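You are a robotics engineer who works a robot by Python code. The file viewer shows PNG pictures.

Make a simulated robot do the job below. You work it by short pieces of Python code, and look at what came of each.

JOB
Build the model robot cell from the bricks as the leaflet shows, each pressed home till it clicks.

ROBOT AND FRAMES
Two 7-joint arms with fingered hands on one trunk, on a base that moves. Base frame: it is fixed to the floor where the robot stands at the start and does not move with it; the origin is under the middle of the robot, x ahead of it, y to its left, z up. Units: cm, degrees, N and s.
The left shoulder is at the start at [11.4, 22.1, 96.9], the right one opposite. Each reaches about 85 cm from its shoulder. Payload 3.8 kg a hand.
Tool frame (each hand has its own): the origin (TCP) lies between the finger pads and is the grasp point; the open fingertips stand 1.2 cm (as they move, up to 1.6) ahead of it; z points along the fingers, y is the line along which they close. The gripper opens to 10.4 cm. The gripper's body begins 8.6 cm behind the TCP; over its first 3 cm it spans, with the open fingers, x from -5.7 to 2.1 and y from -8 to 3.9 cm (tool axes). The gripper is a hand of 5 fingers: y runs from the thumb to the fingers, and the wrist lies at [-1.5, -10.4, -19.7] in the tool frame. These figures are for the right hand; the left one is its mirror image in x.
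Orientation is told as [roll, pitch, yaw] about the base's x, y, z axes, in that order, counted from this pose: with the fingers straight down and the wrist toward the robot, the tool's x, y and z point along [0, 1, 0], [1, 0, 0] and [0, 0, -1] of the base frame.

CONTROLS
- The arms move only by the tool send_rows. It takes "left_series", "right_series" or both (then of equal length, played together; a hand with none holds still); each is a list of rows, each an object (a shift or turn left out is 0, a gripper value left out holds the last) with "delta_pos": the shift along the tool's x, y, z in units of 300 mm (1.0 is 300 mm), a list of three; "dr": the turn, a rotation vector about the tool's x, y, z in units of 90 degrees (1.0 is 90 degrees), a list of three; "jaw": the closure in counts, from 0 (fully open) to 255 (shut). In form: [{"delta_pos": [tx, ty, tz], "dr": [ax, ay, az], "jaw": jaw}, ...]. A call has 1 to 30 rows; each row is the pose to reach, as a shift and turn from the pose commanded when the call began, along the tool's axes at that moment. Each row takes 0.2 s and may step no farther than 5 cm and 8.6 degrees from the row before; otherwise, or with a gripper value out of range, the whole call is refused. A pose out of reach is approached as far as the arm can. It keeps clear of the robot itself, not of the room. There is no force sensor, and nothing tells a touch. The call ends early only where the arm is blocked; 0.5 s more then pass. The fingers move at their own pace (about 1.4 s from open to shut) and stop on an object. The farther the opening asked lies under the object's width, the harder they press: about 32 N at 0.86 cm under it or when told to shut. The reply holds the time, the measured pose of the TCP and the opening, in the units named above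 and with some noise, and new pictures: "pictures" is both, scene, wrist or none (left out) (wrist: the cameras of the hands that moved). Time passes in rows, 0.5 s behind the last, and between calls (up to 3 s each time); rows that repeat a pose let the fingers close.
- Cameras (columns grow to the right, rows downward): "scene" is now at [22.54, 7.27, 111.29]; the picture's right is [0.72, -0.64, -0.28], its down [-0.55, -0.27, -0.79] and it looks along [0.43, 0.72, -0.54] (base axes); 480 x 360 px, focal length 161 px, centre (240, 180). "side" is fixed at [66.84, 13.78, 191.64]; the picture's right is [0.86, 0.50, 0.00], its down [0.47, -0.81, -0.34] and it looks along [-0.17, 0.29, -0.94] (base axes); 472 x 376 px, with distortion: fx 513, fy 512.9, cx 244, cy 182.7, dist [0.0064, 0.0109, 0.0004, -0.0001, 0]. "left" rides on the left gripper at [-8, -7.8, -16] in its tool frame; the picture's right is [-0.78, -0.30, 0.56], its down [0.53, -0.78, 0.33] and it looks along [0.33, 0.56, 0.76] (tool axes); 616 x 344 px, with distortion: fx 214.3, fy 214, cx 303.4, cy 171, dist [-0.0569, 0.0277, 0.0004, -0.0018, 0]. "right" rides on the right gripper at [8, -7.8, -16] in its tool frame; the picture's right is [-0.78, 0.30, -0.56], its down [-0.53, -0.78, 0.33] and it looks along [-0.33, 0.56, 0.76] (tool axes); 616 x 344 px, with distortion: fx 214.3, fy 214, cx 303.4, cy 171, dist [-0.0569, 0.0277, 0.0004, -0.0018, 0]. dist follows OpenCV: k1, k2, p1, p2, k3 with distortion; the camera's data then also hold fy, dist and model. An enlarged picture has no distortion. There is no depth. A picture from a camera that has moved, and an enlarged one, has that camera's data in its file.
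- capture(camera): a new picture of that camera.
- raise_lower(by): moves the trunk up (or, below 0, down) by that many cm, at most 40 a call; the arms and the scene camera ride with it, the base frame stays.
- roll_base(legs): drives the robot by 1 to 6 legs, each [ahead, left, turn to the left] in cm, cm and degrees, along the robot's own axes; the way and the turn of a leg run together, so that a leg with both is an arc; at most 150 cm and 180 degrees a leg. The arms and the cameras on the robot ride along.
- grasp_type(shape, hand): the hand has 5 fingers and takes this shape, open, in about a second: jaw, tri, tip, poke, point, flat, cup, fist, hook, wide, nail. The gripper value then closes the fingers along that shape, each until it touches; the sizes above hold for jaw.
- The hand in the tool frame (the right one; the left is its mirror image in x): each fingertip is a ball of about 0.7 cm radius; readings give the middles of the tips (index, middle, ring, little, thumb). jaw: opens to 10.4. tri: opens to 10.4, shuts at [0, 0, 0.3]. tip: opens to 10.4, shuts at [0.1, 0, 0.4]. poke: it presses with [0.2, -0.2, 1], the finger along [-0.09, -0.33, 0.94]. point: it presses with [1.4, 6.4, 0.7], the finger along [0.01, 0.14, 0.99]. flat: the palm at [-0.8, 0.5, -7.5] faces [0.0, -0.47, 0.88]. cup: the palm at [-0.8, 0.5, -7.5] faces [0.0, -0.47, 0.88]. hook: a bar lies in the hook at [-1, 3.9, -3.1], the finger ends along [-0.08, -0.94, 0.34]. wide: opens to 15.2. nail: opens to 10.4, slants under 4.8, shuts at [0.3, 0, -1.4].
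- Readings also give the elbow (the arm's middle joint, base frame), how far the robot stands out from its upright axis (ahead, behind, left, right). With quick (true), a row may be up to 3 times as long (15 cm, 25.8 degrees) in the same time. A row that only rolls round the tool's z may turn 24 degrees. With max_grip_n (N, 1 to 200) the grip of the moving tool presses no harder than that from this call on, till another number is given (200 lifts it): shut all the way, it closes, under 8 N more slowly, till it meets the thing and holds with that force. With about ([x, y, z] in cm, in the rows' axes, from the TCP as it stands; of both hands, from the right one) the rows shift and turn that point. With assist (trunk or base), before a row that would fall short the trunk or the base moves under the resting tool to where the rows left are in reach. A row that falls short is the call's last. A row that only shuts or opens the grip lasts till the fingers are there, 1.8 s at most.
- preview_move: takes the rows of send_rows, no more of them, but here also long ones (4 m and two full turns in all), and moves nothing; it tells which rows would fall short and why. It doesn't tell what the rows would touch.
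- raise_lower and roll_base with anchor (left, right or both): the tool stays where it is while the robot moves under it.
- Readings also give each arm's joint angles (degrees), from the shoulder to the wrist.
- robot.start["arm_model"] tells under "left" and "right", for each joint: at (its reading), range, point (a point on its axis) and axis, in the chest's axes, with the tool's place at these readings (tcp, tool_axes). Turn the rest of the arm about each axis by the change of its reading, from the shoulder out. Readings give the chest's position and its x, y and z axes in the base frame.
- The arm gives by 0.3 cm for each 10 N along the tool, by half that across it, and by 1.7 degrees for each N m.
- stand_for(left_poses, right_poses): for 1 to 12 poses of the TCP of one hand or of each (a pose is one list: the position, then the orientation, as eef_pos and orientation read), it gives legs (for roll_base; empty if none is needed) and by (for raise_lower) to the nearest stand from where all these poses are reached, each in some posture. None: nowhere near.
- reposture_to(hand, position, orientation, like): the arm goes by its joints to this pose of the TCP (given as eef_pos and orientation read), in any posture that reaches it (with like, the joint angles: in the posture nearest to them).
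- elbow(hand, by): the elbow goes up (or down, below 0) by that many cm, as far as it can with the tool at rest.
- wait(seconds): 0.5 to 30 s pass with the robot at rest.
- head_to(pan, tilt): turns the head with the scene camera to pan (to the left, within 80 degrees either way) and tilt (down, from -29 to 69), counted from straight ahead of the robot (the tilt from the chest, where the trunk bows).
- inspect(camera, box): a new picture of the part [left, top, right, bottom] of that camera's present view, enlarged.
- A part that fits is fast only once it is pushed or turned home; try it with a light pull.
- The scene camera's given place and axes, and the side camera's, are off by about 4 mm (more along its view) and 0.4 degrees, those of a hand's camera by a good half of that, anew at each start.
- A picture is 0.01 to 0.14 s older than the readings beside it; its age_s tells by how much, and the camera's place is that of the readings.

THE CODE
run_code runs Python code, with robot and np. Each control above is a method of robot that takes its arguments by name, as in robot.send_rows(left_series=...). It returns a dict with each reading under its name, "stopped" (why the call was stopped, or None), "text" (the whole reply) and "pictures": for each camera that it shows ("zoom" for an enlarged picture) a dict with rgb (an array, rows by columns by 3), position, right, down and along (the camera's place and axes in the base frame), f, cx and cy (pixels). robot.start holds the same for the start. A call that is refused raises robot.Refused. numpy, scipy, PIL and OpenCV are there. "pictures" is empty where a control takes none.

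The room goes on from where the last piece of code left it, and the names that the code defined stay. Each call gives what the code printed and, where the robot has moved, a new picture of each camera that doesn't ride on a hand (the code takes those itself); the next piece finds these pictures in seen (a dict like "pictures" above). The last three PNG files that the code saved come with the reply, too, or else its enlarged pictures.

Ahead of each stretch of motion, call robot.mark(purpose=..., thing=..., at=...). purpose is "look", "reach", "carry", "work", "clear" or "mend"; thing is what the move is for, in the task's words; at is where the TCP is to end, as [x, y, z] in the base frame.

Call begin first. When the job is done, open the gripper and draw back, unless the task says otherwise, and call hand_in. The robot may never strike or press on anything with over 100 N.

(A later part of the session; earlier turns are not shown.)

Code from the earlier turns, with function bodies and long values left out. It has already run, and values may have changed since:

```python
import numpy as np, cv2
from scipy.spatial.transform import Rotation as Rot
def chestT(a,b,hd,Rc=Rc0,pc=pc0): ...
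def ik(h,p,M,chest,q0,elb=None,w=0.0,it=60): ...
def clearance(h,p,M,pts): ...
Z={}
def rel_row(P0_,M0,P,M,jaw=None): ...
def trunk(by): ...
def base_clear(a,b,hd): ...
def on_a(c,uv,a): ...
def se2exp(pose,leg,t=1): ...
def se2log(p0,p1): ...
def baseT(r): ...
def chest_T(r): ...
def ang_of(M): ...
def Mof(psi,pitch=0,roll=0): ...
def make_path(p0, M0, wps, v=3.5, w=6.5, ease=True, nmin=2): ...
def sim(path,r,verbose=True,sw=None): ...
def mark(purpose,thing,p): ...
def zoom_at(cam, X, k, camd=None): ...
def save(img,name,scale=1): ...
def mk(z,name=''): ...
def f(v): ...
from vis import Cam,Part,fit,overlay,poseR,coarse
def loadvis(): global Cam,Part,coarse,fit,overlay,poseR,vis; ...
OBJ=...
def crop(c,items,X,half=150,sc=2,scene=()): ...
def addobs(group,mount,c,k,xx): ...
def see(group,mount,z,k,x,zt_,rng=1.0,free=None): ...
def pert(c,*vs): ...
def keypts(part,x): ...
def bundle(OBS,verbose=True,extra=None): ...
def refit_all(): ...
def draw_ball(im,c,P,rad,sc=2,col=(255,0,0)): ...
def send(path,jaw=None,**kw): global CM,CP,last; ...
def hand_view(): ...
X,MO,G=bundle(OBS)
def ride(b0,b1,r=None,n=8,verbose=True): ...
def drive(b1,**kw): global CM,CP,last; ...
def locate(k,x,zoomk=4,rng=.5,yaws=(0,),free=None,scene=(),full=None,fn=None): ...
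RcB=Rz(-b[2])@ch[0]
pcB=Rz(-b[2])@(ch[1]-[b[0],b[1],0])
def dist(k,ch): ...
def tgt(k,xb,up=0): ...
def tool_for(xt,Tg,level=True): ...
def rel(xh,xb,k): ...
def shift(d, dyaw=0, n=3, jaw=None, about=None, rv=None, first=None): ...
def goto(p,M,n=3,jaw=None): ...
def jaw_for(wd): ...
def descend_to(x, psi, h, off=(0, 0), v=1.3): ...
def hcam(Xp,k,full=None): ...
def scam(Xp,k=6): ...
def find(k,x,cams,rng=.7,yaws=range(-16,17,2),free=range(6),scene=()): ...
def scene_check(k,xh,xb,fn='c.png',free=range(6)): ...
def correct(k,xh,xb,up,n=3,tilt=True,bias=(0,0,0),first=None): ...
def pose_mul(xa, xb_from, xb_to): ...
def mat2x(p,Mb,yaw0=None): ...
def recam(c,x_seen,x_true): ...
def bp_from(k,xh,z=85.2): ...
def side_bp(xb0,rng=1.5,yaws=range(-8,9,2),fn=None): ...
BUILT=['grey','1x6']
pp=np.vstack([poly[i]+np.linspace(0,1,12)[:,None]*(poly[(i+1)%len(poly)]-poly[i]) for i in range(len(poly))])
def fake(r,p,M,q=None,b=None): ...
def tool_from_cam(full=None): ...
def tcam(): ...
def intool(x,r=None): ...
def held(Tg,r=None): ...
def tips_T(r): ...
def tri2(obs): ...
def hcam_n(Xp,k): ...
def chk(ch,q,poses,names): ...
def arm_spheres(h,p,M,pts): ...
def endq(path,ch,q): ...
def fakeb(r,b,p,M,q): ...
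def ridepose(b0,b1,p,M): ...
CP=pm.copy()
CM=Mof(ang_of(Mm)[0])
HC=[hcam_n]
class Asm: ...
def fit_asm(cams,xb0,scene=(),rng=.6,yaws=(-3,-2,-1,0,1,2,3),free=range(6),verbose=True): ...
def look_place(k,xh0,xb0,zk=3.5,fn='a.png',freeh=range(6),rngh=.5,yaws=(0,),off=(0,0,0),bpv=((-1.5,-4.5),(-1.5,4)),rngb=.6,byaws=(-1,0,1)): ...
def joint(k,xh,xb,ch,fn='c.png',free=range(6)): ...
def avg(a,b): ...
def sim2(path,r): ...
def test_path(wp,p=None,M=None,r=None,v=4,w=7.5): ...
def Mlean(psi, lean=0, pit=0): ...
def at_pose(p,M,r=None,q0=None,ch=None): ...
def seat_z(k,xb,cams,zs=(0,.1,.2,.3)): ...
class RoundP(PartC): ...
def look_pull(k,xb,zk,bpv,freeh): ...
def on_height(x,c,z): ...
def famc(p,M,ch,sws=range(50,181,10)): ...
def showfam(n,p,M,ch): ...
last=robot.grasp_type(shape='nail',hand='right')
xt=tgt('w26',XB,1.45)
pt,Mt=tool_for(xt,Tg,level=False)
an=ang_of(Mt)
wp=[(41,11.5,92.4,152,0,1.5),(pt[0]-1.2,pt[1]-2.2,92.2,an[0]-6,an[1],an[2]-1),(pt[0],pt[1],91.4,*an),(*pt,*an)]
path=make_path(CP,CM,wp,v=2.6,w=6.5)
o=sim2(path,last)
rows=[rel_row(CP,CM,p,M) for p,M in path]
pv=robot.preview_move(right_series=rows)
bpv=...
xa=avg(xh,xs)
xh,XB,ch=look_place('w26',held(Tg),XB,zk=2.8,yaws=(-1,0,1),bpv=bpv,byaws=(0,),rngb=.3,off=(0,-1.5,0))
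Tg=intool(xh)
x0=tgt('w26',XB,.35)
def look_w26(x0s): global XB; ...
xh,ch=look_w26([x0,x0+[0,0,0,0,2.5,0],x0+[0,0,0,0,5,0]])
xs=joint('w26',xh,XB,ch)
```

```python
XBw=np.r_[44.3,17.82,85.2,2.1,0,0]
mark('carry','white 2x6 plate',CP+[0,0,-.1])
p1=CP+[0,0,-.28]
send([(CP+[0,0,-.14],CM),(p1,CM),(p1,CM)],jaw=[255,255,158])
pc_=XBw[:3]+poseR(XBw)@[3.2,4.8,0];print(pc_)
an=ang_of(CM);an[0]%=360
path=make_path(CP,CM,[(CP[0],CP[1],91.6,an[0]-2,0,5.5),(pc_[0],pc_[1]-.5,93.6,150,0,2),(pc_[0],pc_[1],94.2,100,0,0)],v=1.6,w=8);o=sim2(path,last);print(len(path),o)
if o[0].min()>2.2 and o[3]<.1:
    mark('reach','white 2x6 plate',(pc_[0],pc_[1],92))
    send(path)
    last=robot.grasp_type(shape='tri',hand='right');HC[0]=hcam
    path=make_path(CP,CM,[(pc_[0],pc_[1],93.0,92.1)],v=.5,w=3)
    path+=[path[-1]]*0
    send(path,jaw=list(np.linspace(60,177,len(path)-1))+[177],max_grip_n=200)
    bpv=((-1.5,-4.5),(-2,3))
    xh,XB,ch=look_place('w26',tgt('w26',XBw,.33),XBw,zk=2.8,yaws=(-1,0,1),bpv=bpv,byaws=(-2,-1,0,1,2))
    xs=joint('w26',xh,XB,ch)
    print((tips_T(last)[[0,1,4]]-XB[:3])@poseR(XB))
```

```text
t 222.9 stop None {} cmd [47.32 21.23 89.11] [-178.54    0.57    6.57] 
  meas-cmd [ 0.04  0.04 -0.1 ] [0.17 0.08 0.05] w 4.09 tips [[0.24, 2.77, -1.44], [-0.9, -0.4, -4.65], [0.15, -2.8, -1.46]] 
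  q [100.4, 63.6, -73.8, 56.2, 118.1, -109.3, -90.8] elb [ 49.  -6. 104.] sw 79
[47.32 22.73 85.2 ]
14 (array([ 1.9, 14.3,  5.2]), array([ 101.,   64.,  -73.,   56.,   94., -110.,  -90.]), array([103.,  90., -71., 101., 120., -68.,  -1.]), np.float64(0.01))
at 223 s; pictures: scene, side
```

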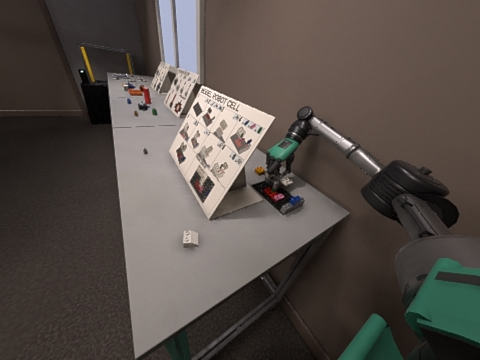

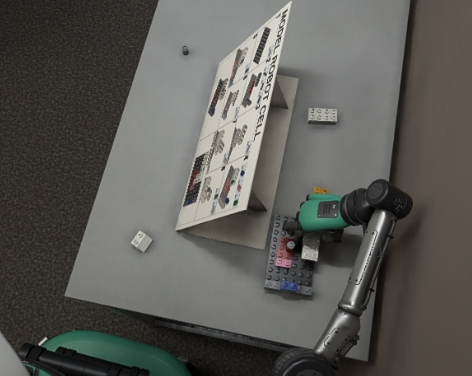

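```python
path=make_path(CP,CM,[(CP[0],CP[1],91.4,an[0]-1,0,5.5),(pc_[0]-1.1,pc_[1]-.8,93.2,158,0,3),(pc_[0]-.5,pc_[1]-.2,94,125,0,.5),(pc_[0],pc_[1],94.2,98,0,0)],v=1.6,w=8);o=sim2(path,last);print(len(path),o)
if o[0].min()>2.2 and o[3]<.1:
    mark('reach','white 2x6 plate',(pc_[0],pc_[1],92))
    send(path)
    last=robot.grasp_type(shape='tri',hand='right');HC[0]=hcam
    path=goto(np.array([pc_[0],pc_[1],92.7]),Mof(92.1),5)
    send(path,jaw=[50,90,130,165,177],max_grip_n=200)
    bpv=((-1.5,-4.5),(-2,3))
    xh,XB,ch=look_place('w26',tgt('w26',XBw,.33),XBw,zk=2.8,yaws=(-1,0,1),bpv=bpv,byaws=(-2,-1,0,1,2))
    xs=joint('w26',xh,XB,ch)
    print((tips_T(last)[[0,1,4]]-XB[:3])@poseR(XB))
```

```text
14 (array([ 2.7, 14.3,  4.8]), array([ 101.,   64.,  -73.,   56.,   92., -110.,  -90.]), array([103.,  90., -71., 101., 120., -68.,   2.]), np.float64(0.01))
t 226.0 stop None {} cmd [47.32 22.73 94.2 ] [98.  0.  0.] 
  meas-cmd [-0.   -0.03 -0.09] [ 0.18  0.13 -0.1 ] w 4.09 tips [[0.24, 2.77, -1.44], [-0.9, -0.4, -4.65], [0.15, -2.8, -1.46]] 
  q [96.9, 90.4, -66.6, 101.5, 92.2, -67.5, 1.5] elb [ 52. -19. 105.] sw 81
t 228.6 stop None {} cmd [47.32 22.73 92.7 ] [92.1  0.   0. ] 
  meas-cmd [ 0.05 -0.01 -0.12] [0.1 0.1 0.3] w 3.35 tips [[0.89, 2.19, 0.38], [-0.9, 2.26, 0.45], [-0.08, -2.48, 0.29]] 
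  q [95.4, 91.5, -67.5, 104.3, 87.7, -65.4, 9.4] elb [ 53. -20. 105.] sw 83
w26 fit [47.31 21.41 89.92  2.01  0.94  0.62] n 676 / 726 med 0.14 inl 0.98 sd [0.002, 0.002, 0.004, 0.019, 0.04, 0.052] {}
asm fit [44.23 18.1  85.11  2.02  0.08  0.19] n 6041 / 6212 med 0.30 inl 0.83 sd [0.001, 0.0, 0.002, 0.005, 0.013, 0.016] {}
  offset from seat [-0.013, 0.004, 0.341] rot [ 0.86  0.43 -0.01] in tool [ 0.06 -1.5   2.62]
  joint: offset [-0.007, 0.008, 0.332] rot [0.91 0.24 0.  ] n 1449 med 0.22 scene shift [ 0.15 -0.18  0.13  0.07] med 0.34
[[2.34 6.88 7.06]
 [4.13 6.96 6.99]
 [3.33 2.22 7.14]]
at 229 s; pictures: scene, side, a.png, c.png
```

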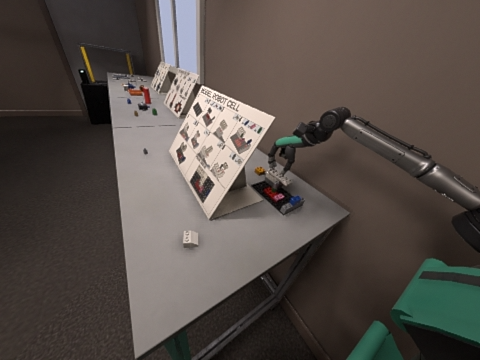

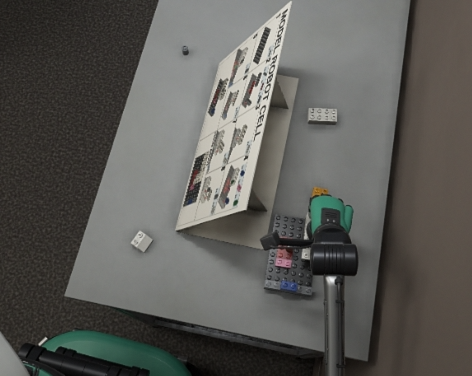

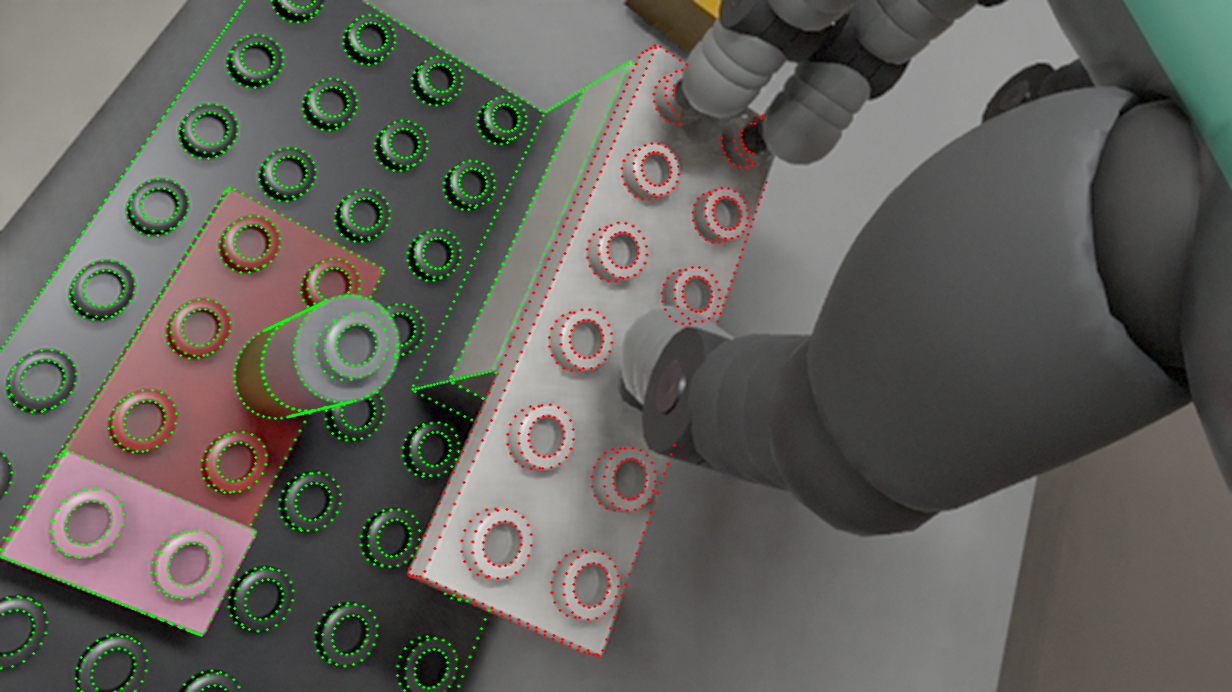

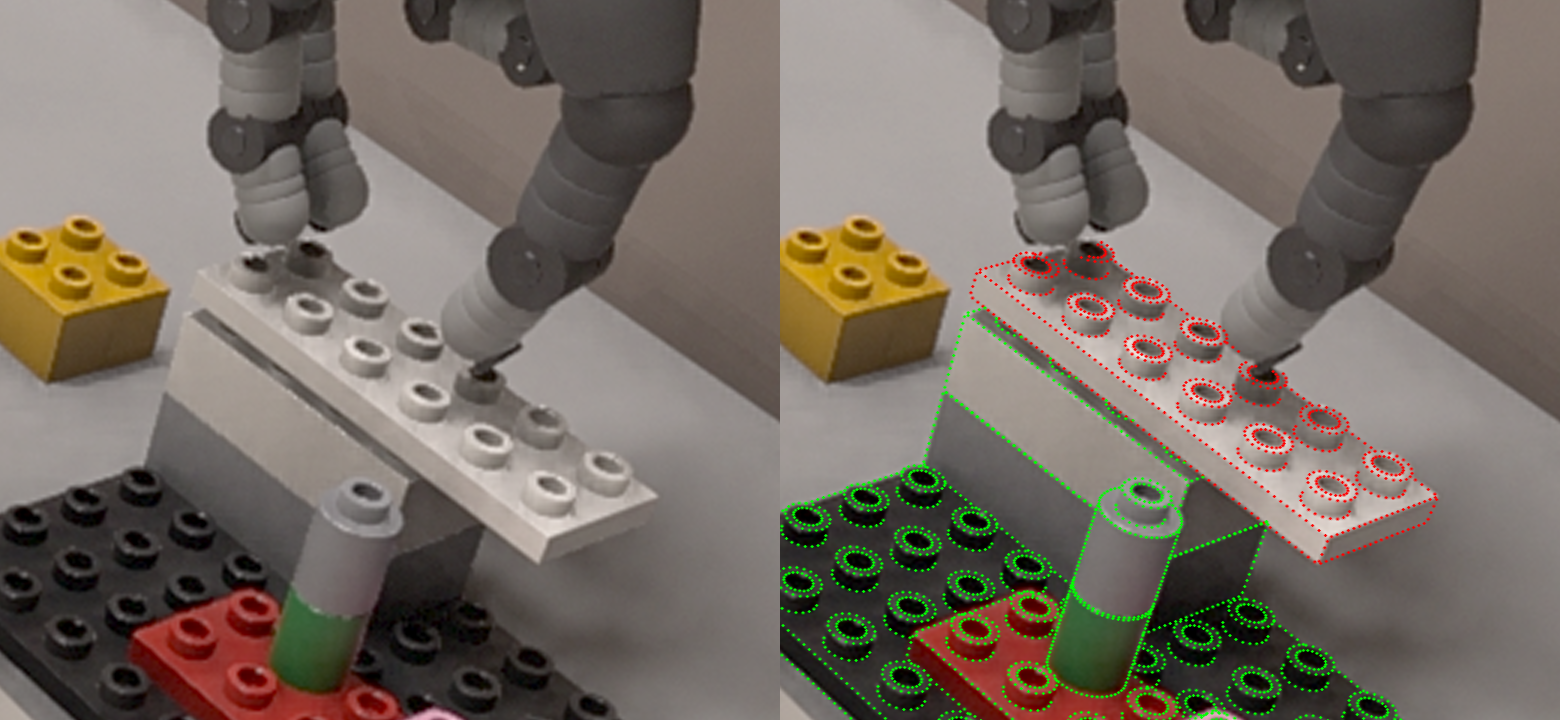

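```python
mark('work','white 2x6 plate',CP+[0,.2,-.85])
p0=CP+[-.04,.2,-.4];M0=CM
about=p0+[0,0,-.9];Q=lambda t:Rot.from_rotvec(np.array([-.7,.2,0])*t,degrees=True).as_matrix()
path=[(CP+[-.04,.2,-.15],CM),(p0,CM)]+[(about+Q(t)@(p0-about)+np.array([0,-.1,-2.15])*t,Q(t)@M0) for t in np.linspace(0,1,7)[1:]]
send(path)
xh,XB,ch=look_place('w26',tgt('w26',XB,.05),XB,zk=2.8,yaws=(-1,0,1),bpv=bpv,byaws=(-1,0,1),rngb=.4)
xs=joint('w26',xh,XB,ch)
print((tips_T(last)[[0,1,4]]-XB[:3])@poseR(XB))
```

```text
t 230.7 stop None {} cmd [47.29 22.85 90.15] [92.1   0.69  0.23] 
  meas-cmd [-0.06  0.15  1.46] [ 1.2  -0.08 -0.3 ] w 3.29 tips [[0.89, 2.19, 0.38], [-0.82, 2.19, 0.37], [-0.07, -2.34, 0.29]] 
  q [93.8, 91.4, -68.0, 104.1, 87.0, -63.1, 9.8] elb [ 52. -19. 105.] sw 84
w26 fit [47.36 21.17 89.72  2.06  0.06  0.07] n 627 / 661 med 0.13 inl 0.97 sd [0.002, 0.001, 0.003, 0.018, 0.036, 0.048] {}
asm fit [44.28 17.87 85.24  2.02  0.05  0.23] n 5721 / 5856 med 0.29 inl 0.83 sd [0.001, 0.0, 0.002, 0.005, 0.013, 0.015] {}
  offset from seat [-0.017, -0.002, 0.025] rot [ 0.01 -0.15  0.05] in tool [-0.01 -1.71  1.95]
  joint: offset [-0.009, 0.004, 0.015] rot [ 0.16 -0.35  0.1 ] n 1274 med 0.22 scene shift [ 0.12  0.07 -0.02  0.12] med 0.34
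[[2.28 7.09 6.09]
 [3.99 7.09 6.11]
 [3.23 2.56 6.15]]
at 231 s; pictures: scene, side, a.png, c.png
```

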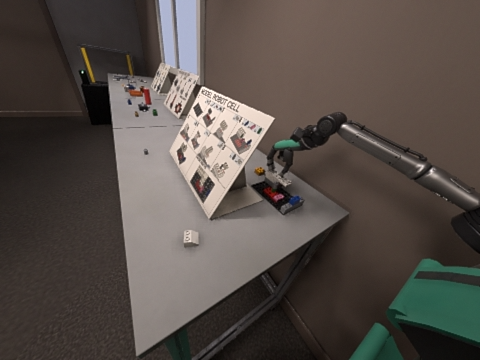

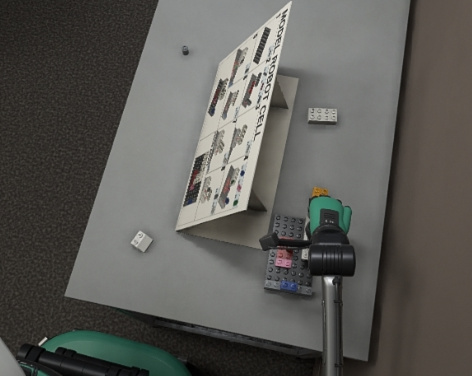

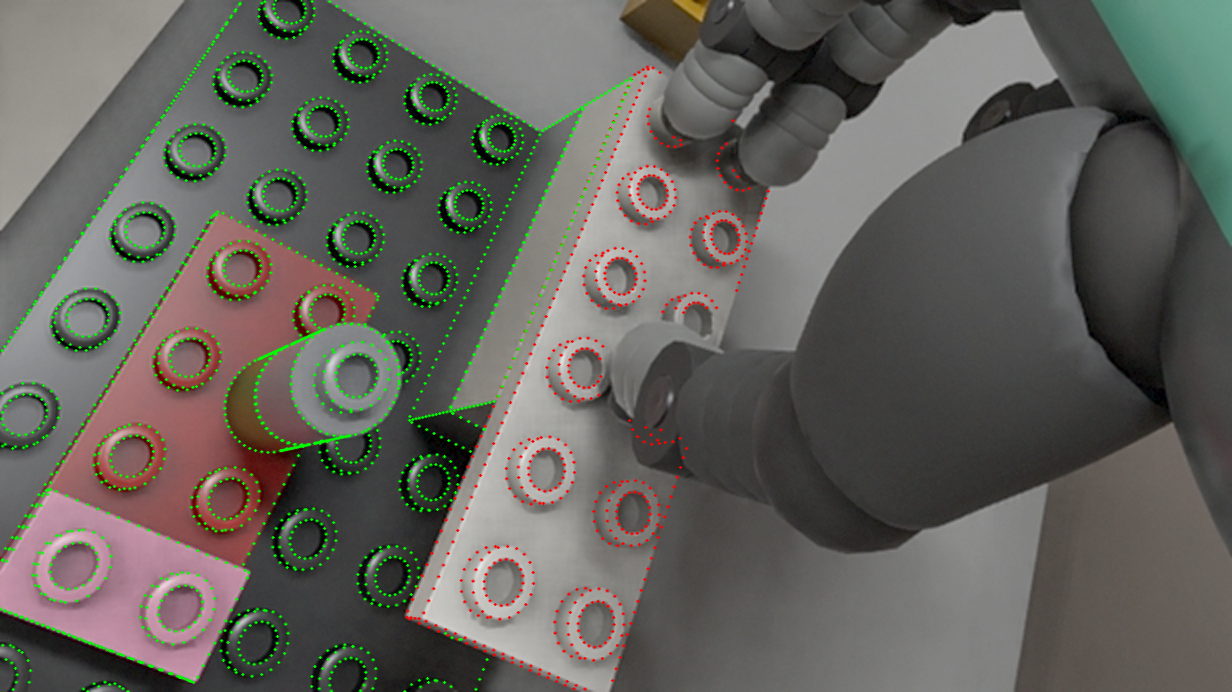

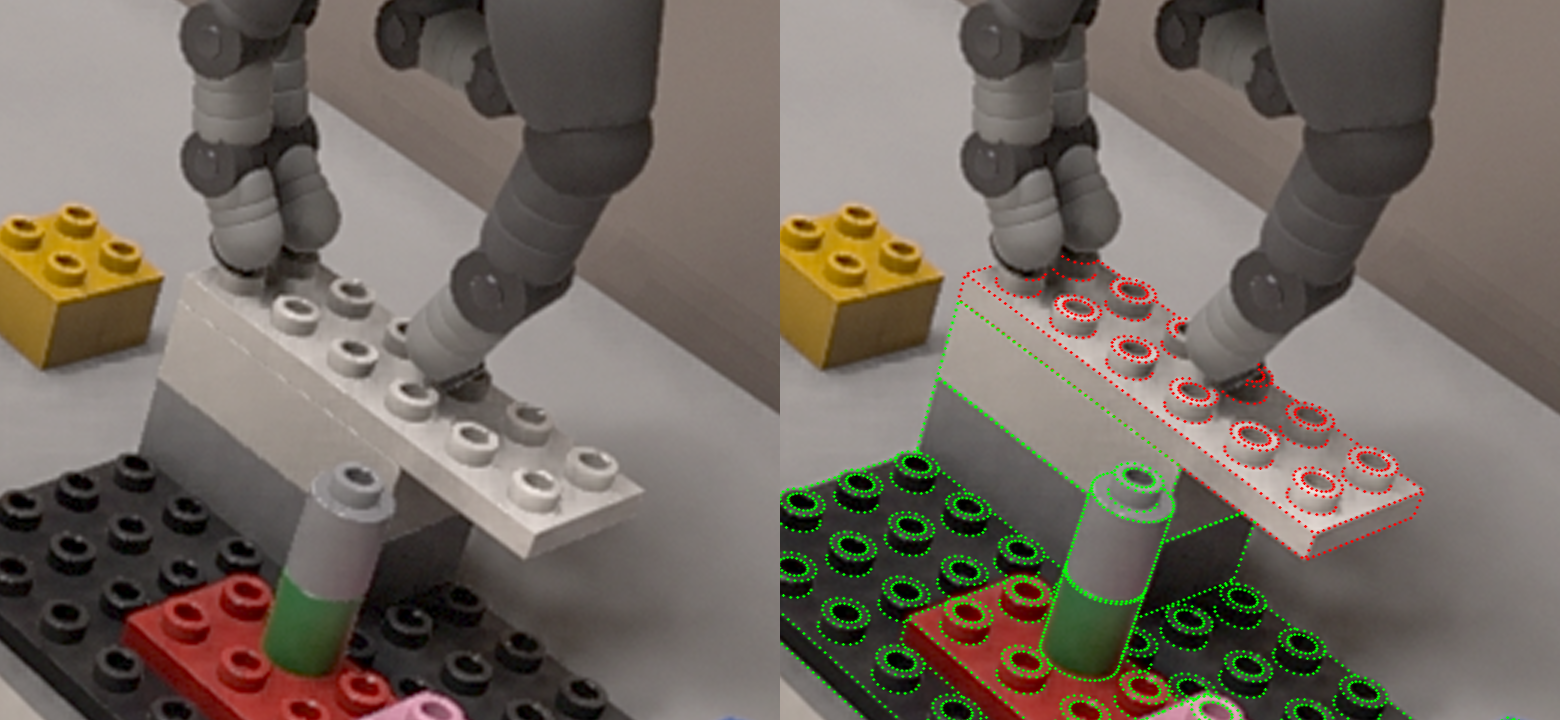

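```python
send(goto(CP+[0,-.03,-.42],CM,2))
xh,XB,ch=look_place('w26',tgt('w26',XB,.02),XB,zk=2.8,yaws=(0,),bpv=bpv,byaws=(0,),rngb=.3)
xs=joint('w26',xh,XB,ch)
print(RcB,pcB)
for by in (-7,-4,0,3,6,10):
    t=trunk(by);print(by,t[1],t[0]@Z['right']['S']+t[1],np.degrees(np.arcsin(t[0][0,2])))
print({k:v for k,v in last.items() if k in('trunk travel left (down, up)','left_eef_pos','stands out','left_elbow')})
```

```text
t 231.6 stop None {} cmd [47.29 22.82 89.73] [92.1   0.69  0.23] 
  meas-cmd [-0.09  0.16  1.88] [ 2.   -0.15 -0.1 ] w 3.29 tips [[0.89, 2.19, 0.38], [-0.92, 2.15, 0.44], [-0.1, -2.44, 0.15]] 
  q [93.5, 91.8, -68.0, 104.5, 87.0, -62.1, 9.8] elb [ 53. -19. 105.] sw 85
w26 fit [47.48 21.3  89.68  1.96 -0.08 -0.  ] n 627 / 654 med 0.14 inl 0.97 sd [0.002, 0.001, 0.003, 0.018, 0.036, 0.05] {}
asm fit [44.39 17.99 85.2   1.95 -0.01  0.22] n 5744 / 5890 med 0.28 inl 0.83 sd [0.001, 0.0, 0.002, 0.005, 0.012, 0.015] {}
  offset from seat [-0.015, -0.0, 0.024] rot [-0.07 -0.22  0.01] in tool [-0.05 -1.72  1.93]
  joint: offset [-0.007, 0.007, 0.012] rot [ 0.15 -0.36  0.09] n 1280 med 0.22 scene shift [-0.02 -0.07  0.03  0.13] med 0.36
[[ 0.96  0.    0.27]
 [-0.    1.   -0.  ]
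 [-0.27 -0.    0.96]] [  5.05   0.12 104.99]
-7 [ 7.62  0.   91.36] [ 11.3  -22.12  89.91] 21.65
-4 [ 7.62  0.   94.36] [ 11.3  -22.12  92.91] 21.65
0 [ 7.62  0.   98.36] [ 11.3  -22.12  96.91] 21.65
3 [  6.5    0.   101.16] [ 10.25 -22.12  99.91] 18.604999999999997
6 [  5.39   0.   103.96] [  9.2  -22.12 102.91] 15.559999999999995
10 [  3.92   0.   107.69] [  7.8  -22.12 106.91] 11.5
{'left_eef_pos': [-13.89, -4.52, 112.67], 'left_elbow': [-11.9, -30.39, 103.77], 'trunk travel left (down, up)': [-13.6, 32.0], 'stands out': [59.1, 37.7, 57.5, 56.9]}
at 232 s; pictures: scene, side, a.png, c.png
```

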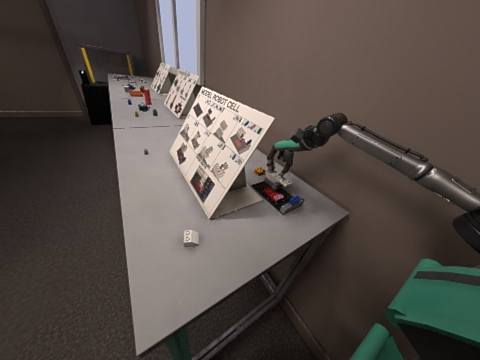

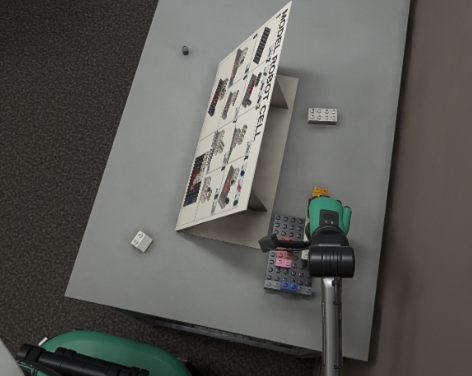

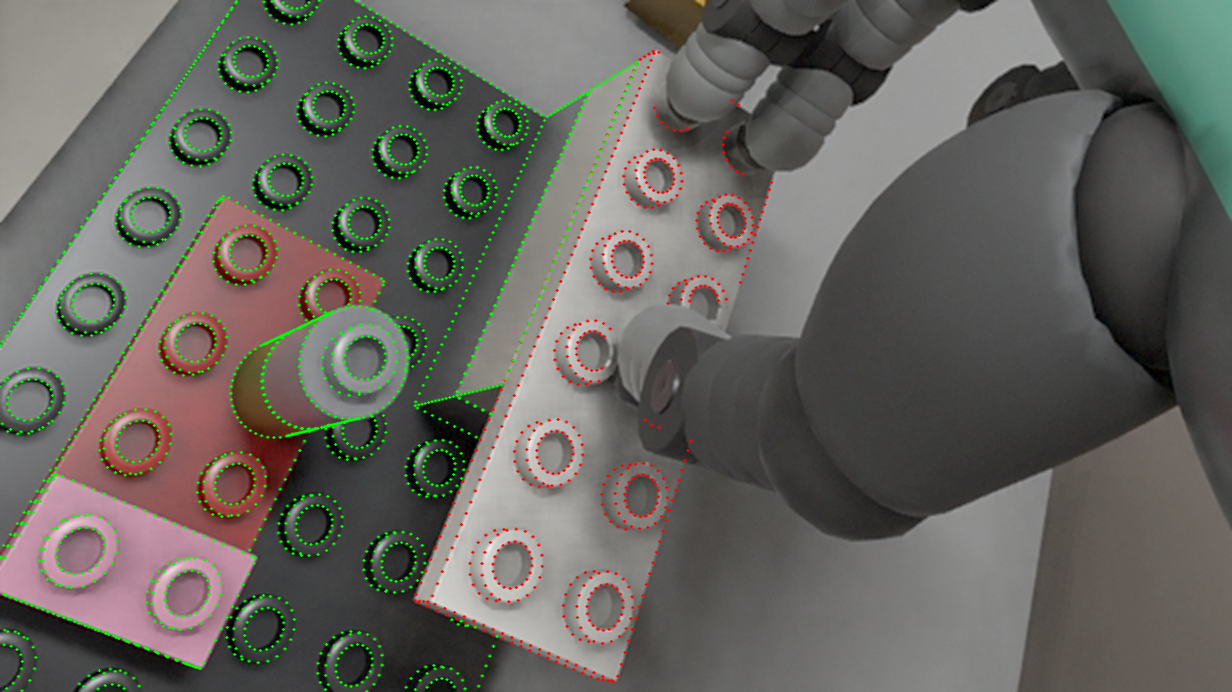

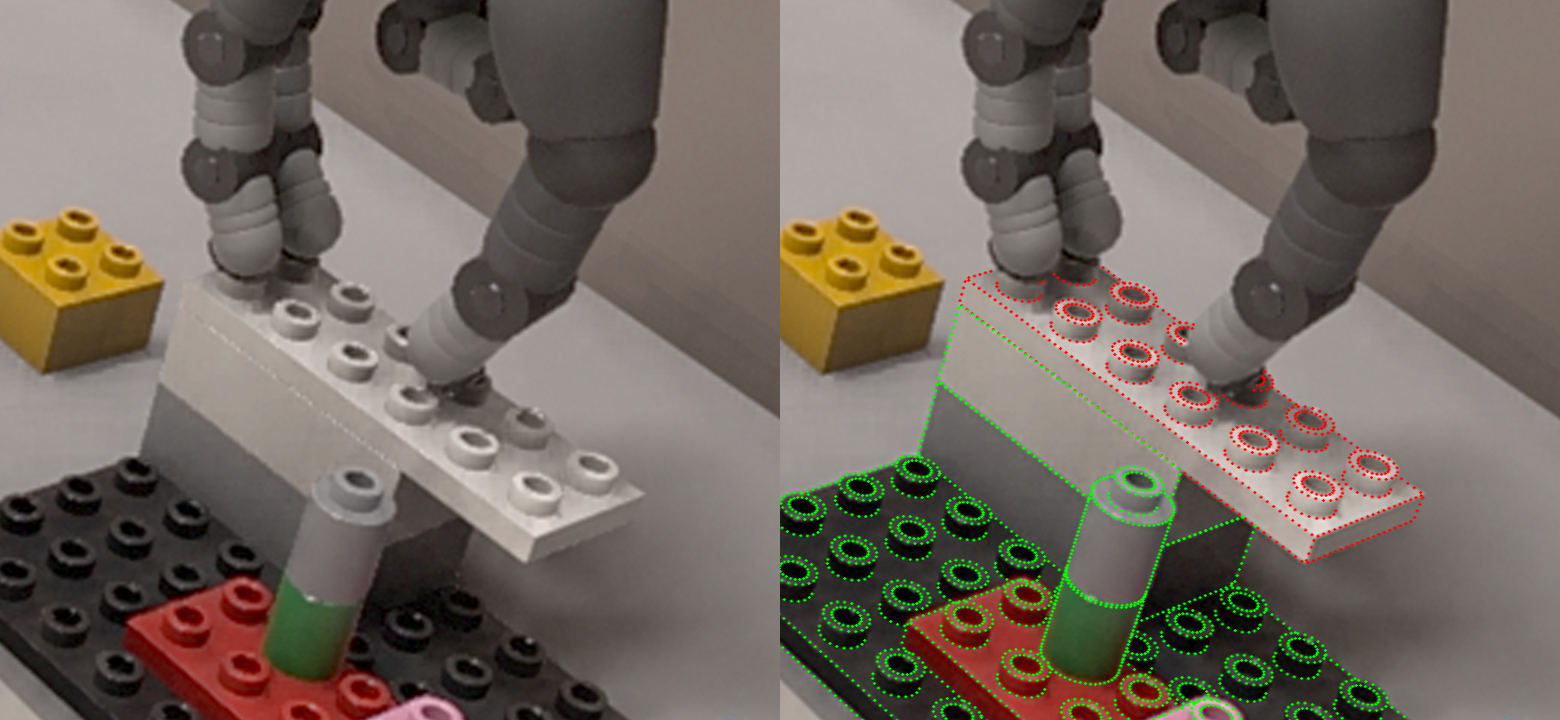

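```python
BUILT.append('w26');XB=np.r_[44.33,17.95,85.2,1.98,0,0]
z=Z['right'];print(np.linalg.norm(z['E']-z['S']),np.linalg.norm(z['W']-z['E']))
xB=X['whiteB'];psB=xB[3]+180
def poseB(pit,dz=0):
    M=Mof(psB,-pit,0);return xB[:3]+[0,0,1.3+dz]-M@[0,0,.37],M
print(poseB(8)[1]@z['wt'],poseB(0)[1]@z['wt'])
res=[]
for hd in np.arange(70,116,3.):
    for a in np.arange(-2,22,2.):
        bs=[b for b in np.arange(-24,-42,-.25) if base_clear(a,b,hd)>=2.8]
        if not bs:continue
        b=bs[0];ch=chestT(a,b,hd,RcB,pcB);Sh=ch[0]@z['S']+ch[1]
        ds=[np.linalg.norm(poseB(pit)[0]+poseB(pit)[1]@z['wt']-Sh) for pit in (0,6)]
        f=famc(np.array([45.9,18,92]),Mof(92),ch,(85,))
        res.append((a,b,hd,*ds,f[0][2][0] if f else -9,*Sh[:2]))
res=np.array(res)
for lim in (-9,0,3):
    r_=res[res[:,5]>=lim];print('wall at placing >=',lim);print(r_[np.argsort(r_[:,3])[:6]].round(1))
```

```text
29.357471510838998 32.93706672009153
[  3.48 -12.7   18.08] [  3.08 -10.09  19.73]
wall at placing >= -9
[[ 20.  -32.  115.   56.7  54.7  -6.9  36.2 -14.7]
 [ 20.  -31.5 112.   56.9  54.9  -7.9  37.1 -15.1]
 [ 18.  -32.  115.   57.1  55.2  -4.7  34.2 -14.7]
 [ 18.  -31.5 112.   57.3  55.4  -5.7  35.1 -15.1]
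 [ 20.  -31.2 109.   57.3  55.4  -8.9  37.9 -15.8]
 [ 16.  -32.  115.   57.7  55.8  -2.4  32.2 -14.7]]
wall at placing >= 0
[[ 12.  -32.  115.   59.   57.1   2.1  28.2 -14.7]
 [ 12.  -31.5 112.   59.   57.2   1.   29.1 -15.1]
 [ 10.  -32.  115.   59.7  57.9   4.2  26.2 -14.7]
 [ 10.  -31.5 112.   59.7  57.9   3.1  27.1 -15.1]
 [ 10.  -31.2 109.   60.   58.2   2.   27.9 -15.8]
 [ 10.  -31.  106.   60.4  58.6   1.   28.7 -16.5]]
wall at placing >= 3
[[ 10.  -32.  115.   59.7  57.9   4.2  26.2 -14.7]
 [ 10.  -31.5 112.   59.7  57.9   3.1  27.1 -15.1]
 [  8.  -31.5 112.   60.5  58.7   5.3  25.1 -15.1]
 [  8.  -32.  115.   60.5  58.7   6.4  24.2 -14.7]
 [  8.  -31.2 109.   60.7  59.    4.2  25.9 -15.8]
 [  8.  -31.  106.   61.1  59.3   3.1  26.7 -16.5]]
at 232 s; pictures: none, as the robot has not moved
```

```python
print(pp.round(1).tolist())
tB=tgt('whiteB',XB);tS=tgt('slope',XB);tR=tgt('greyRF',XB)
for st in [(8,-31.5,112),(8,-31.2,109),(9,-31.2,108),(9,-31,105),(10,-31.5,112)]:
    ch=chestT(*st,RcB,pcB);print(st,'base clear %.1f'%base_clear(*st))
    for n,(p,M) in {'pick0':poseB(0),'pick5':poseB(5),'hover0':poseB(0,4),'place':(tB[:3]+[0,0,1.65],Mof(92))}.items():
        d=np.linalg.norm(p+M@z['wt']-ch[0]@z['S']-ch[1])
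        print('   ',n,'d%.1f'%d,[(sw,round(mg),c.round(1).tolist(),qq.round(0).tolist()) for sw,mg,c,qq in famc(p,M,ch,(85,))])
```

```text
[[25.3, -15.0], [25.3, -12.3], [25.3, -9.5], [25.3, -6.8], [25.3, -4.1], [25.3, -1.4], [25.3, 1.4], [25.3, 4.1], [25.3, 6.8], [25.3, 9.5], [25.3, 12.3], [25.3, 15.0], [25.3, 15.0], [25.0, 15.6], [24.8, 16.3], [24.5, 16.9], [24.3, 17.5], [24.0, 18.2], [23.8, 18.8], [23.5, 19.5], [23.3, 20.1], [23.0, 20.7], [22.8, 21.4], [22.5, 22.0], [22.5, 22.0], [21.8, 22.7], [21.1, 23.5], [20.5, 24.2], [19.8, 24.9], [19.1, 25.6], [18.4, 26.4], [17.7, 27.1], [17.0, 27.8], [16.4, 28.5], [15.7, 29.3], [15.0, 30.0], [15.0, 30.0], [14.0, 30.1], [13.0, 30.2], [12.0, 30.3], [11.0, 30.4], [10.0, 30.5], [9.0, 30.5], [8.0, 30.6], [7.0, 30.7], [6.0, 30.8], [5.0, 30.9], [4.0, 31.0], [4.0, 31.0], [0.8, 28.9], [-2.5, 26.8], [-5.7, 24.7], [-8.9, 22.6], [-12.2, 20.5], [-15.4, 18.5], [-18.7, 16.4], [-21.9, 14.3], [-25.1, 12.2], [-28.4, 10.1], [-31.6, 8.0], [-31.6, 8.0], [-31.6, 6.5], [-31.6, 5.1], [-31.6, 3.6], [-31.6, 2.2], [-31.6, 0.7], [-31.6, -0.7], [-31.6, -2.2], [-31.6, -3.6], [-31.6, -5.1], [-31.6, -6.5], [-31.6, -8.0], [-31.6, -8.0], [-28.4, -10.1], [-25.1, -12.2], [-21.9, -14.3], [-18.7, -16.4], [-15.4, -18.5], [-12.2, -20.5], [-8.9, -22.6], [-5.7, -24.7], [-2.5, -26.8], [0.8, -28.9], [4.0, -31.0], [4.0, -31.0], [5.0, -30.9], [6.0, -30.8], [7.0, -30.7], [8.0, -30.6], [9.0, -30.5], [10.0, -30.5], [11.0, -30.4], [12.0, -30.3], [13.0, -30.2], [14.0, -30.1], [15.0, -30.0], [15.0, -30.0], [15.7, -29.3], [16.4, -28.5], [17.0, -27.8], [17.7, -27.1], [18.4, -26.4], [19.1, -25.6], [19.8, -24.9], [20.5, -24.2], [21.1, -23.5], [21.8, -22.7], [22.5, -22.0], [22.5, -22.0], [22.8, -21.4], [23.0, -20.7], [23.3, -20.1], [23.5, -19.5], [23.8, -18.8], [24.0, -18.2], [24.3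, -17.5], [24.5, -16.9], [24.8, -16.3], [25.0, -15.6], [25.3, -15.0]]
(8, -31.5, 112) base clear 2.9
    pick0 d60.5 [(85, 37, [10.0, 12.5, 4.7], [107.0, 65.0, -86.0, 39.0, 96.0, -58.0, -16.0])]
    pick5 d59.0 [(85, 47, [9.8, 12.2, 5.3], [104.0, 71.0, -83.0, 49.0, 94.0, -52.0, -13.0])]
    hover0 d60.8 [(85, 34, [10.0, 13.5, 2.7], [116.0, 64.0, -92.0, 36.0, 97.0, -62.0, -16.0])]
    place d33.0 [(85, 11, [5.3, 16.2, 6.8], [105.0, 136.0, -75.0, 127.0, 91.0, -65.0, 14.0])]
(8, -31.2, 109) base clear 2.9
    pick0 d60.7 [(85, 35, [10.0, 12.6, 4.7], [107.0, 60.0, -86.0, 37.0, 95.0, -58.0, -16.0])]
    pick5 d59.2 [(85, 45, [9.8, 12.3, 5.3], [104.0, 67.0, -83.0, 47.0, 94.0, -52.0, -12.0])]
    hover0 d61.0 [(85, 32, [10.0, 13.5, 2.7], [114.0, 59.0, -91.0, 34.0, 97.0, -62.0, -17.0])]
    place d32.9 [(85, 16, [4.2, 16.6, 6.8], [105.0, 131.0, -75.0, 127.0, 90.0, -66.0, 16.0])]
(9, -31.2, 108) base clear 3.0
    pick0 d60.5 [(85, 36, [10.0, 12.7, 4.7], [107.0, 59.0, -85.0, 38.0, 94.0, -58.0, -14.0])]
    pick5 d59.0 [(85, 46, [9.8, 12.3, 5.3], [104.0, 65.0, -83.0, 48.0, 93.0, -52.0, -10.0])]
    hover0 d60.8 [(85, 34, [10.0, 13.6, 2.7], [114.0, 57.0, -90.0, 36.0, 96.0, -61.0, -14.0])]
    place d32.3 [(85, 15, [2.8, 16.8, 6.8], [106.0, 129.0, -75.0, 129.0, 88.0, -66.0, 18.0])]
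(9, -31, 105) base clear 3.2
    pick0 d61.0 [(85, 32, [10.0, 12.7, 4.7], [107.0, 53.0, -85.0, 34.0, 95.0, -58.0, -15.0])]
    pick5 d59.5 [(85, 44, [9.8, 12.3, 5.3], [105.0, 60.0, -84.0, 46.0, 93.0, -52.0, -10.0])]
    hover0 d61.3 [(85, 29, [10.0, 13.7, 2.7], [113.0, 51.0, -89.0, 31.0, 96.0, -62.0, -16.0])]
    place d32.4 [(85, 15, [1.7, 17.3, 6.8], [106.0, 123.0, -75.0, 129.0, 87.0, -66.0, 20.0])]
(10, -31.5, 112) base clear 2.9
    pick0 d59.7 [(85, 42, [10.0, 12.5, 4.7], [107.0, 66.0, -85.0, 44.0, 93.0, -58.0, -11.0])]
    pick5 d58.2 [(85, 51, [9.8, 12.2, 5.3], [103.0, 72.0, -82.0, 53.0, 91.0, -52.0, -8.0])]
    hover0 d60.0 [(85, 40, [10.0, 13.4, 2.7], [115.0, 65.0, -92.0, 42.0, 94.0, -61.0, -11.0])]
    place d31.7 [(85, 12, [3.1, 16.2, 6.8], [106.0, 135.0, -75.0, 130.0, 89.0, -66.0, 18.0])]
at 232 s; pictures: none, as the robot has not moved
```

```python
def best_of(p,psis,ch,sws=(85,)):
    b=None
    for ps in psis:
        M=Mof(ps);d=np.linalg.norm(np.array(p)+M@z['wt']-ch[0]@z['S']-ch[1])
        if d>61.5:continue
        for sw,mg,c,qq in famc(p,M,ch,sws):
            sc=min(mg/3,c.min(),(62.3-d)*2)
            if b is None or sc>b[0]:b=(sc,ps,d,mg,c.min())
    return b
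out=[]
for hd in np.arange(85,141,5.):
    for a in np.arange(-42,-5,3.):
        bs=[b for b in np.arange(0,-42,-.5) if base_clear(a,b,hd)>=3]
        if not bs:continue
        b=bs[0];ch=chestT(a,b,hd,RcB,pcB)
        r1=best_of((10.72,61.33,86.9),(50,60,70,80),ch)
        if not r1:continue
        r2=best_of(tR[:3]+[0,0,1.65],(30,45,60,75,90),ch)
        r3=best_of(tS[:3]+[0,0,1.3],(92,),ch);r4=best_of((13.2,14,86.5),(69.5,),ch)
        f=lambda r:None if r is None else tuple(np.round(r,1).tolist())
        out.append((a,b,hd,f(r1),f(r2),f(r3),f(r4)))
for o in out:
    if o[3][0]>1.5:print(o)
```

```text
5), (2.6, 75.0, 60.0, 33.4, 2.6), None, None)
(np.float64(-36.0), np.float64(0.0), np.float64(90.0), (5.5, 80.0, 48.6, 53.6, 5.5), (5.0, 90.0, 59.8, 28.4, 5.0), None, None)
(np.float64(-33.0), np.float64(0.0), np.float64(90.0), (5.5, 80.0, 47.2, 51.4, 5.5), (5.0, 90.0, 56.8, 24.6, 5.0), (2.4, 92.0, 61.1, 24.7, 7.2), None)
(np.float64(-42.0), np.float64(0.0), np.float64(95.0), (5.5, 80.0, 50.9, 55.9, 5.5), (0.5, 60.0, 61.2, 30.2, 0.5), None, None)
(np.float64(-39.0), np.float64(0.0), np.float64(95.0), (5.5, 80.0, 49.1, 54.9, 5.5), (2.6, 75.0, 60.9, 30.3, 2.6), None, None)
(np.float64(-36.0), np.float64(0.0), np.float64(95.0), (5.5, 80.0, 47.4, 52.1, 5.5), (3.2, 90.0, 60.7, 25.8, 5.0), None, None)
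(np.float64(-33.0), np.float64(0.0), np.float64(95.0), (5.5, 80.0, 45.9, 47.9, 5.5), (5.0, 90.0, 57.7, 20.0, 5.0), None, None)
(np.float64(-30.0), np.float64(-18.0), np.float64(95.0), (2.8, 70.0, 60.9, 33.2, 5.2), (5.0, 90.0, 56.9, 36.1, 5.0), (2.9, 92.0, 60.9, 33.7, 7.2), None)
(np.float64(-42.0), np.float64(0.0), np.float64(100.0), (5.5, 80.0, 50.1, 46.3, 5.5), (0.0, 45.0, 59.9, 21.5, 0.0), None, None)
(np.float64(-39.0), np.float64(0.0), np.float64(100.0), (5.5, 80.0, 48.3, 45.0, 5.5), (0.5, 60.0, 59.3, 18.5, 0.5), None, None)
(np.float64(-36.0), np.float64(0.0), np.float64(100.0), (5.5, 80.0, 46.5, 42.1, 5.5), (2.6, 75.0, 59.1, 17.0, 2.6), None, None)
(np.float64(-33.0), np.float64(0.0), np.float64(100.0), (5.5, 80.0, 44.9, 36.5, 5.5), (5.0, 90.0, 58.8, 16.3, 5.0), None, None)
(np.float64(-30.0), np.float64(-14.5), np.float64(100.0), (5.5, 80.0, 56.6, 55.4, 5.5), (5.0, 90.0, 56.7, 25.3, 5.0), (3.1, 92.0, 60.8, 31.3, 7.2), None)
(np.float64(-42.0), np.float64(0.0), np.float64(105.0), (5.5, 80.0, 49.6, 44.3, 5.5), (0.0, 45.0, 61.1, 20.0, 0.0), None, None)
(np.float64(-39.0), np.float64(0.0), np.float64(105.0), (5.5, 80.0, 47.6, 43.7, 5.5), (0.5, 60.0, 60.6, 16.6, 0.5), None, None)
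(np.float64(-36.0), np.float64(0.0), np.float64(105.0), (5.5, 80.0, 45.8, 43.8, 5.5), (2.6, 75.0, 60.4, 14.9, 2.6), None, None)
(np.float64(-33.0), np.float64(0.0), np.float64(105.0), (5.5, 80.0, 44.1, 42.9, 5.5), (4.4, 90.0, 60.1, 14.0, 5.0), None, None)
(np.float64(-30.0), np.float64(-13.0), np.float64(105.0), (5.5, 80.0, 54.1, 54.5, 5.5), (5.0, 90.0, 57.3, 18.5, 5.0), (1.6, 92.0, 61.5, 27.5, 7.2), None)
(np.float64(-27.0), np.float64(-21.5), np.float64(105.0), (3.3, 70.0, 60.7, 35.2, 5.2), (5.0, 90.0, 56.1, 24.8, 5.0), (4.5, 92.0, 60.1, 33.7, 7.2), None)
(np.float64(-42.0), np.float64(0.0), np.float64(110.0), (5.5, 80.0, 49.4, 36.5, 5.5), (-1.5, 30.0, 60.4, 12.5, -1.5), None, None)
(np.float64(-39.0), np.float64(0.0), np.float64(110.0), (5.5, 80.0, 47.3, 35.8, 5.5), (0.0, 45.0, 59.6, 7.5, 0.0), None, None)
(np.float64(-36.0), np.float64(0.0), np.float64(110.0), (5.5, 80.0, 45.3, 35.6, 5.5), (0.5, 60.0, 59.1, 4.7, 0.5), None, None)
(np.float64(-33.0), np.float64(0.0), np.float64(110.0), (5.5, 80.0, 43.5, 36.0, 5.5), (1.1, 75.0, 58.9, 3.3, 2.6), None, None)
(np.float64(-30.0), np.float64(0.0), np.float64(110.0), (5.4, 50.0, 40.6, 34.2, 5.4), (0.9, 90.0, 58.6, 2.6, 5.0), None, None)
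(np.float64(-27.0), np.float64(-19.5), np.float64(110.0), (5.5, 80.0, 58.0, 51.8, 5.5), (5.0, 90.0, 56.5, 16.9, 5.0), (3.5, 92.0, 60.5, 27.1, 7.2), None)
(np.float64(-42.0), np.float64(0.0), np.float64(115.0), (5.5, 80.0, 49.4, 29.1, 5.5), None, None, None)
(np.float64(-39.0), np.float64(0.0), np.float64(115.0), (5.5, 80.0, 47.2, 28.2, 5.5), (0.0, 45.0, 61.1, 7.5, 0.0), None, None)
(np.float64(-36.0), np.float64(0.0), np.float64(115.0), (5.5, 80.0, 45.2, 27.8, 5.5), (0.5, 60.0, 60.7, 4.3, 0.5), None, None)
(np.float64(-33.0), np.float64(0.0), np.float64(115.0), (5.5, 80.0, 43.2, 27.9, 5.5), (0.9, 75.0, 60.5, 2.6, 2.6), None, None)
(np.float64(-30.0), np.float64(0.0), np.float64(115.0), (5.5, 80.0, 41.4, 28.5, 5.5), (0.6, 90.0, 60.3, 1.7, 5.0), None, None)
(np.float64(-27.0), np.float64(-19.0), np.float64(115.0), (5.5, 80.0, 56.7, 55.6, 5.5), (4.0, 90.0, 57.5, 12.1, 5.0), None, None)
(np.float64(-24.0), np.float64(-24.0), np.float64(115.0), (4.5, 70.0, 60.0, 39.9, 5.2), (4.5, 90.0, 55.7, 13.6, 5.0), (5.2, 92.0, 59.7, 22.3, 7.2), None)
(np.float64(-42.0), np.float64(0.0), np.float64(120.0), (5.5, 80.0, 49.6, 22.2, 5.5), None, None, None)
(np.float64(-39.0), np.float64(0.0), np.float64(120.0), (5.5, 80.0, 47.4, 21.0, 5.5), (-1.5, 30.0, 60.7, 1.0, -1.5), None, None)
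(np.float64(-36.0), np.float64(0.0), np.float64(120.0), (5.5, 80.0, 45.3, 20.3, 5.5), None, None, None)
(np.float64(-33.0), np.float64(0.0), np.float64(120.0), (5.5, 80.0, 43.2, 20.1, 5.5), None, None, None)
(np.float64(-30.0), np.float64(0.0), np.float64(120.0), (5.5, 80.0, 41.3, 20.5, 5.5), None, None, None)
(np.float64(-27.0), np.float64(0.0), np.float64(120.0), (5.1, 50.0, 38.1, 27.4, 5.1), None, None, None)
(np.float64(-24.0), np.float64(-23.0), np.float64(120.0), (5.5, 80.0, 58.6, 48.5, 5.5), (2.7, 90.0, 56.6, 8.0, 5.0), (3.2, 92.0, 60.7, 18.5, 7.2), None)
(np.float64(-21.0), np.float64(-27.0), np.float64(120.0), (2.1, 70.0, 61.3, 29.8, 5.2), (3.0, 90.0, 54.8, 8.9, 5.0), (5.5, 92.0, 58.8, 16.4, 7.2), None)
(np.float64(-42.0), np.float64(0.0), np.float64(125.0), (5.4, 50.0, 47.3, 16.5, 5.4), None, None, None)
(np.float64(-39.0), np.float64(0.0), np.float64(125.0), (5.3, 50.0, 45.1, 16.0, 5.4), None, None, None)
(np.float64(-36.0), np.float64(0.0), np.float64(125.0), (5.3, 50.0, 43.1, 15.9, 5.4), None, None, None)
(np.float64(-33.0), np.float64(0.0), np.float64(125.0), (5.4, 50.0, 41.2, 16.4, 5.4), None, None, None)
(np.float64(-30.0), np.float64(0.0), np.float64(125.0), (5.4, 50.0, 39.5, 17.4, 5.4), None, None, None)
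(np.float64(-27.0), np.float64(0.0), np.float64(125.0), (5.4, 50.0, 37.9, 19.0, 5.4), None, None, None)
(np.float64(-24.0), np.float64(-22.5), np.float64(125.0), (5.5, 80.0, 57.6, 53.6, 5.5), (1.4, 90.0, 57.9, 4.1, 5.0), None, None)
(np.float64(-21.0), np.float64(-26.0), np.float64(125.0), (5.2, 60.0, 59.6, 42.6, 5.2), (1.1, 90.0, 55.8, 3.3, 5.0), (4.1, 92.0, 59.8, 12.2, 7.2), None)
(np.float64(-42.0), np.float64(0.0), np.float64(130.0), (3.4, 50.0, 47.9, 10.1, 5.4), None, None, None)
(np.float64(-39.0), np.float64(0.0), np.float64(130.0), (3.1, 50.0, 45.7, 9.2, 5.4), None, None, None)
(np.float64(-36.0), np.float64(0.0), np.float64(130.0), (2.9, 50.0, 43.5, 8.8, 5.4), None, None, None)
(np.float64(-33.0), np.float64(0.0), np.float64(130.0), (3.0, 50.0, 41.5, 9.0, 5.4), None, None, None)
(np.float64(-30.0), np.float64(0.0), np.float64(130.0), (3.2, 50.0, 39.6, 9.7, 5.4), None, None, None)
(np.float64(-27.0), np.float64(0.0), np.float64(130.0), (3.7, 50.0, 37.9, 11.0, 5.4), None, None, None)
(np.float64(-24.0), np.float64(-12.0), np.float64(130.0), (5.5, 80.0, 48.0, 30.1, 5.5), None, None, None)
(np.float64(-21.0), np.float64(-25.5), np.float64(130.0), (5.5, 80.0, 59.0, 46.3, 5.5), None, (2.2, 92.0, 61.2, 11.1, 7.2), None)
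(np.float64(-18.0), np.float64(-28.5), np.float64(130.0), (3.3, 70.0, 60.6, 35.4, 5.2), None, (2.1, 92.0, 59.0, 6.3, 7.2), None)
(np.float64(-42.0), np.float64(0.0), np.float64(135.0), (1.6, 80.0, 52.0, 4.8, 5.5), None, None, None)
(np.float64(-24.0), np.float64(-7.5), np.float64(135.0), (5.4, 50.0, 43.0, 19.1, 5.4), None, None, None)
(np.float64(-21.0), np.float64(-22.0), np.float64(135.0), (5.5, 80.0, 55.6, 44.6, 5.5), None, None, None)
(np.float64(-18.0), np.float64(-28.0), np.float64(135.0), (5.0, 70.0, 59.8, 41.4, 5.2), None, (1.5, 92.0, 60.4, 4.5, 7.2), None)
(np.float64(-15.0), np.float64(-30.5), np.float64(135.0), (1.7, 70.0, 61.4, 27.9, 5.2), None, (0.2, 92.0, 58.2, 0.5, 7.2), None)
(np.float64(-24.0), np.float64(-8.0), np.float64(140.0), (4.3, 50.0, 43.7, 12.8, 5.4), None, None, None)
(np.float64(-21.0), np.float64(-17.0), np.float64(140.0), (5.5, 80.0, 51.3, 26.7, 5.5), None, None, None)
(np.float64(-18.0), np.float64(-27.5), np.float64(140.0), (5.4, 50.0, 59.5, 42.1, 5.4), None, None, None)
(np.float64(-15.0), np.float64(-30.0), np.float64(140.0), (3.1, 70.0, 60.7, 34.7, 5.2), None, None, None)
at 232 s; pictures: none, as the robot has not moved
```

```python
S3=np.array([8.5,-31.8,112.]);b0=baseT(last);leg=se2log(b0,S3);print(leg)
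un=[(np.array([47.29,22.9,90.7]),Mof(92.1,.4,.1)),(np.array([47.29,22.95,91.7]),Mof(92.1))]
pathA=un+make_path(*un[-1],[(47.4,23.2,93.3,92.3),(48.6,31,94.3,95)],v=2.6);print(sim2(pathA,last))
q=endq(pathA,chest_T(last),last['right_joint angles']);pA,MA=pathA[-1]
for t in np.linspace(0,1,9):
    b=se2exp(b0,leg,t);ch=chestT(*b,RcB,pcB);q,e,pts=ik('right',pA,MA,ch,q)
    print(b.round(1),'base %.1f'%base_clear(*b),q.round(0),clearance('right',pA,MA,pts).round(1),'%.1f'%e)
f3=fakeb(last,S3,pA,MA,q)
pB,MB=poseB(0,3.7)
pathB=make_path(pA,MA,[(47.8,41,93,97),(pB[0]+.1,pB[1]-.6,pB[2]+.5,psB),(*pB,psB)],v=3.2);print(len(pathB),sim2(pathB,f3))
```

```text
[-4.50797810219882, -7.3230972409050725, 24.200000000000003]
(array([ 6.1, 16.3,  3.1]), array([ 93.,  73., -69.,  80.,  85., -70.,  -1.]), array([ 98.,  91., -65., 103.,  87., -63.,   9.]), np.float64(0.02))
[  0.6 -28.6  87.8] base 3.9 [ 99.  73. -65.  81.  85. -71.  -1.] [ 7.7 15.7  4. ] 0.0
[  1.5 -29.2  90.8] base 4.2 [ 98.  77. -64.  83.  86. -71.   1.] [ 7.1 15.8  4. ] 0.0
[  2.4 -29.7  93.8] base 4.0 [ 98.  82. -64.  86.  86. -71.   2.] [ 6.5 16.   4. ] 0.0
[  3.4 -30.2  96.9] base 3.8 [ 97.  86. -64.  88.  87. -70.   3.] [ 5.9 16.2  4. ] 0.0
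[  4.4 -30.6  99.9] base 3.6 [ 97.  91. -65.  90.  88. -69.   4.] [ 5.4 16.5  4. ] 0.0
[  5.4 -31.  102.9] base 3.5 [ 96.  95. -65.  92.  88. -69.   5.] [ 4.9 16.8  4. ] 0.0
[  6.4 -31.3 106. ] base 3.4 [ 96. 100. -66.  94.  89. -68.   6.] [ 4.4 17.1  4. ] 0.0
[  7.4 -31.6 109. ] base 3.3 [ 96. 105. -66.  96.  90. -67.   6.] [ 4.1 16.8  4. ] 0.0
[  8.5 -31.8 112. ] base 3.2 [ 96. 109. -67.  98.  91. -67.   7.] [ 3.8 16.4  4. ] 0.0
8 (array([ 4. , 12.3,  2.7]), array([ 95.,  62., -67.,  36.,  79., -68., -16.]), array([102., 106., -63.,  94.,  90., -67.,   6.]), np.float64(0.02))
at 232 s; pictures: none, as the robot has not moved
```

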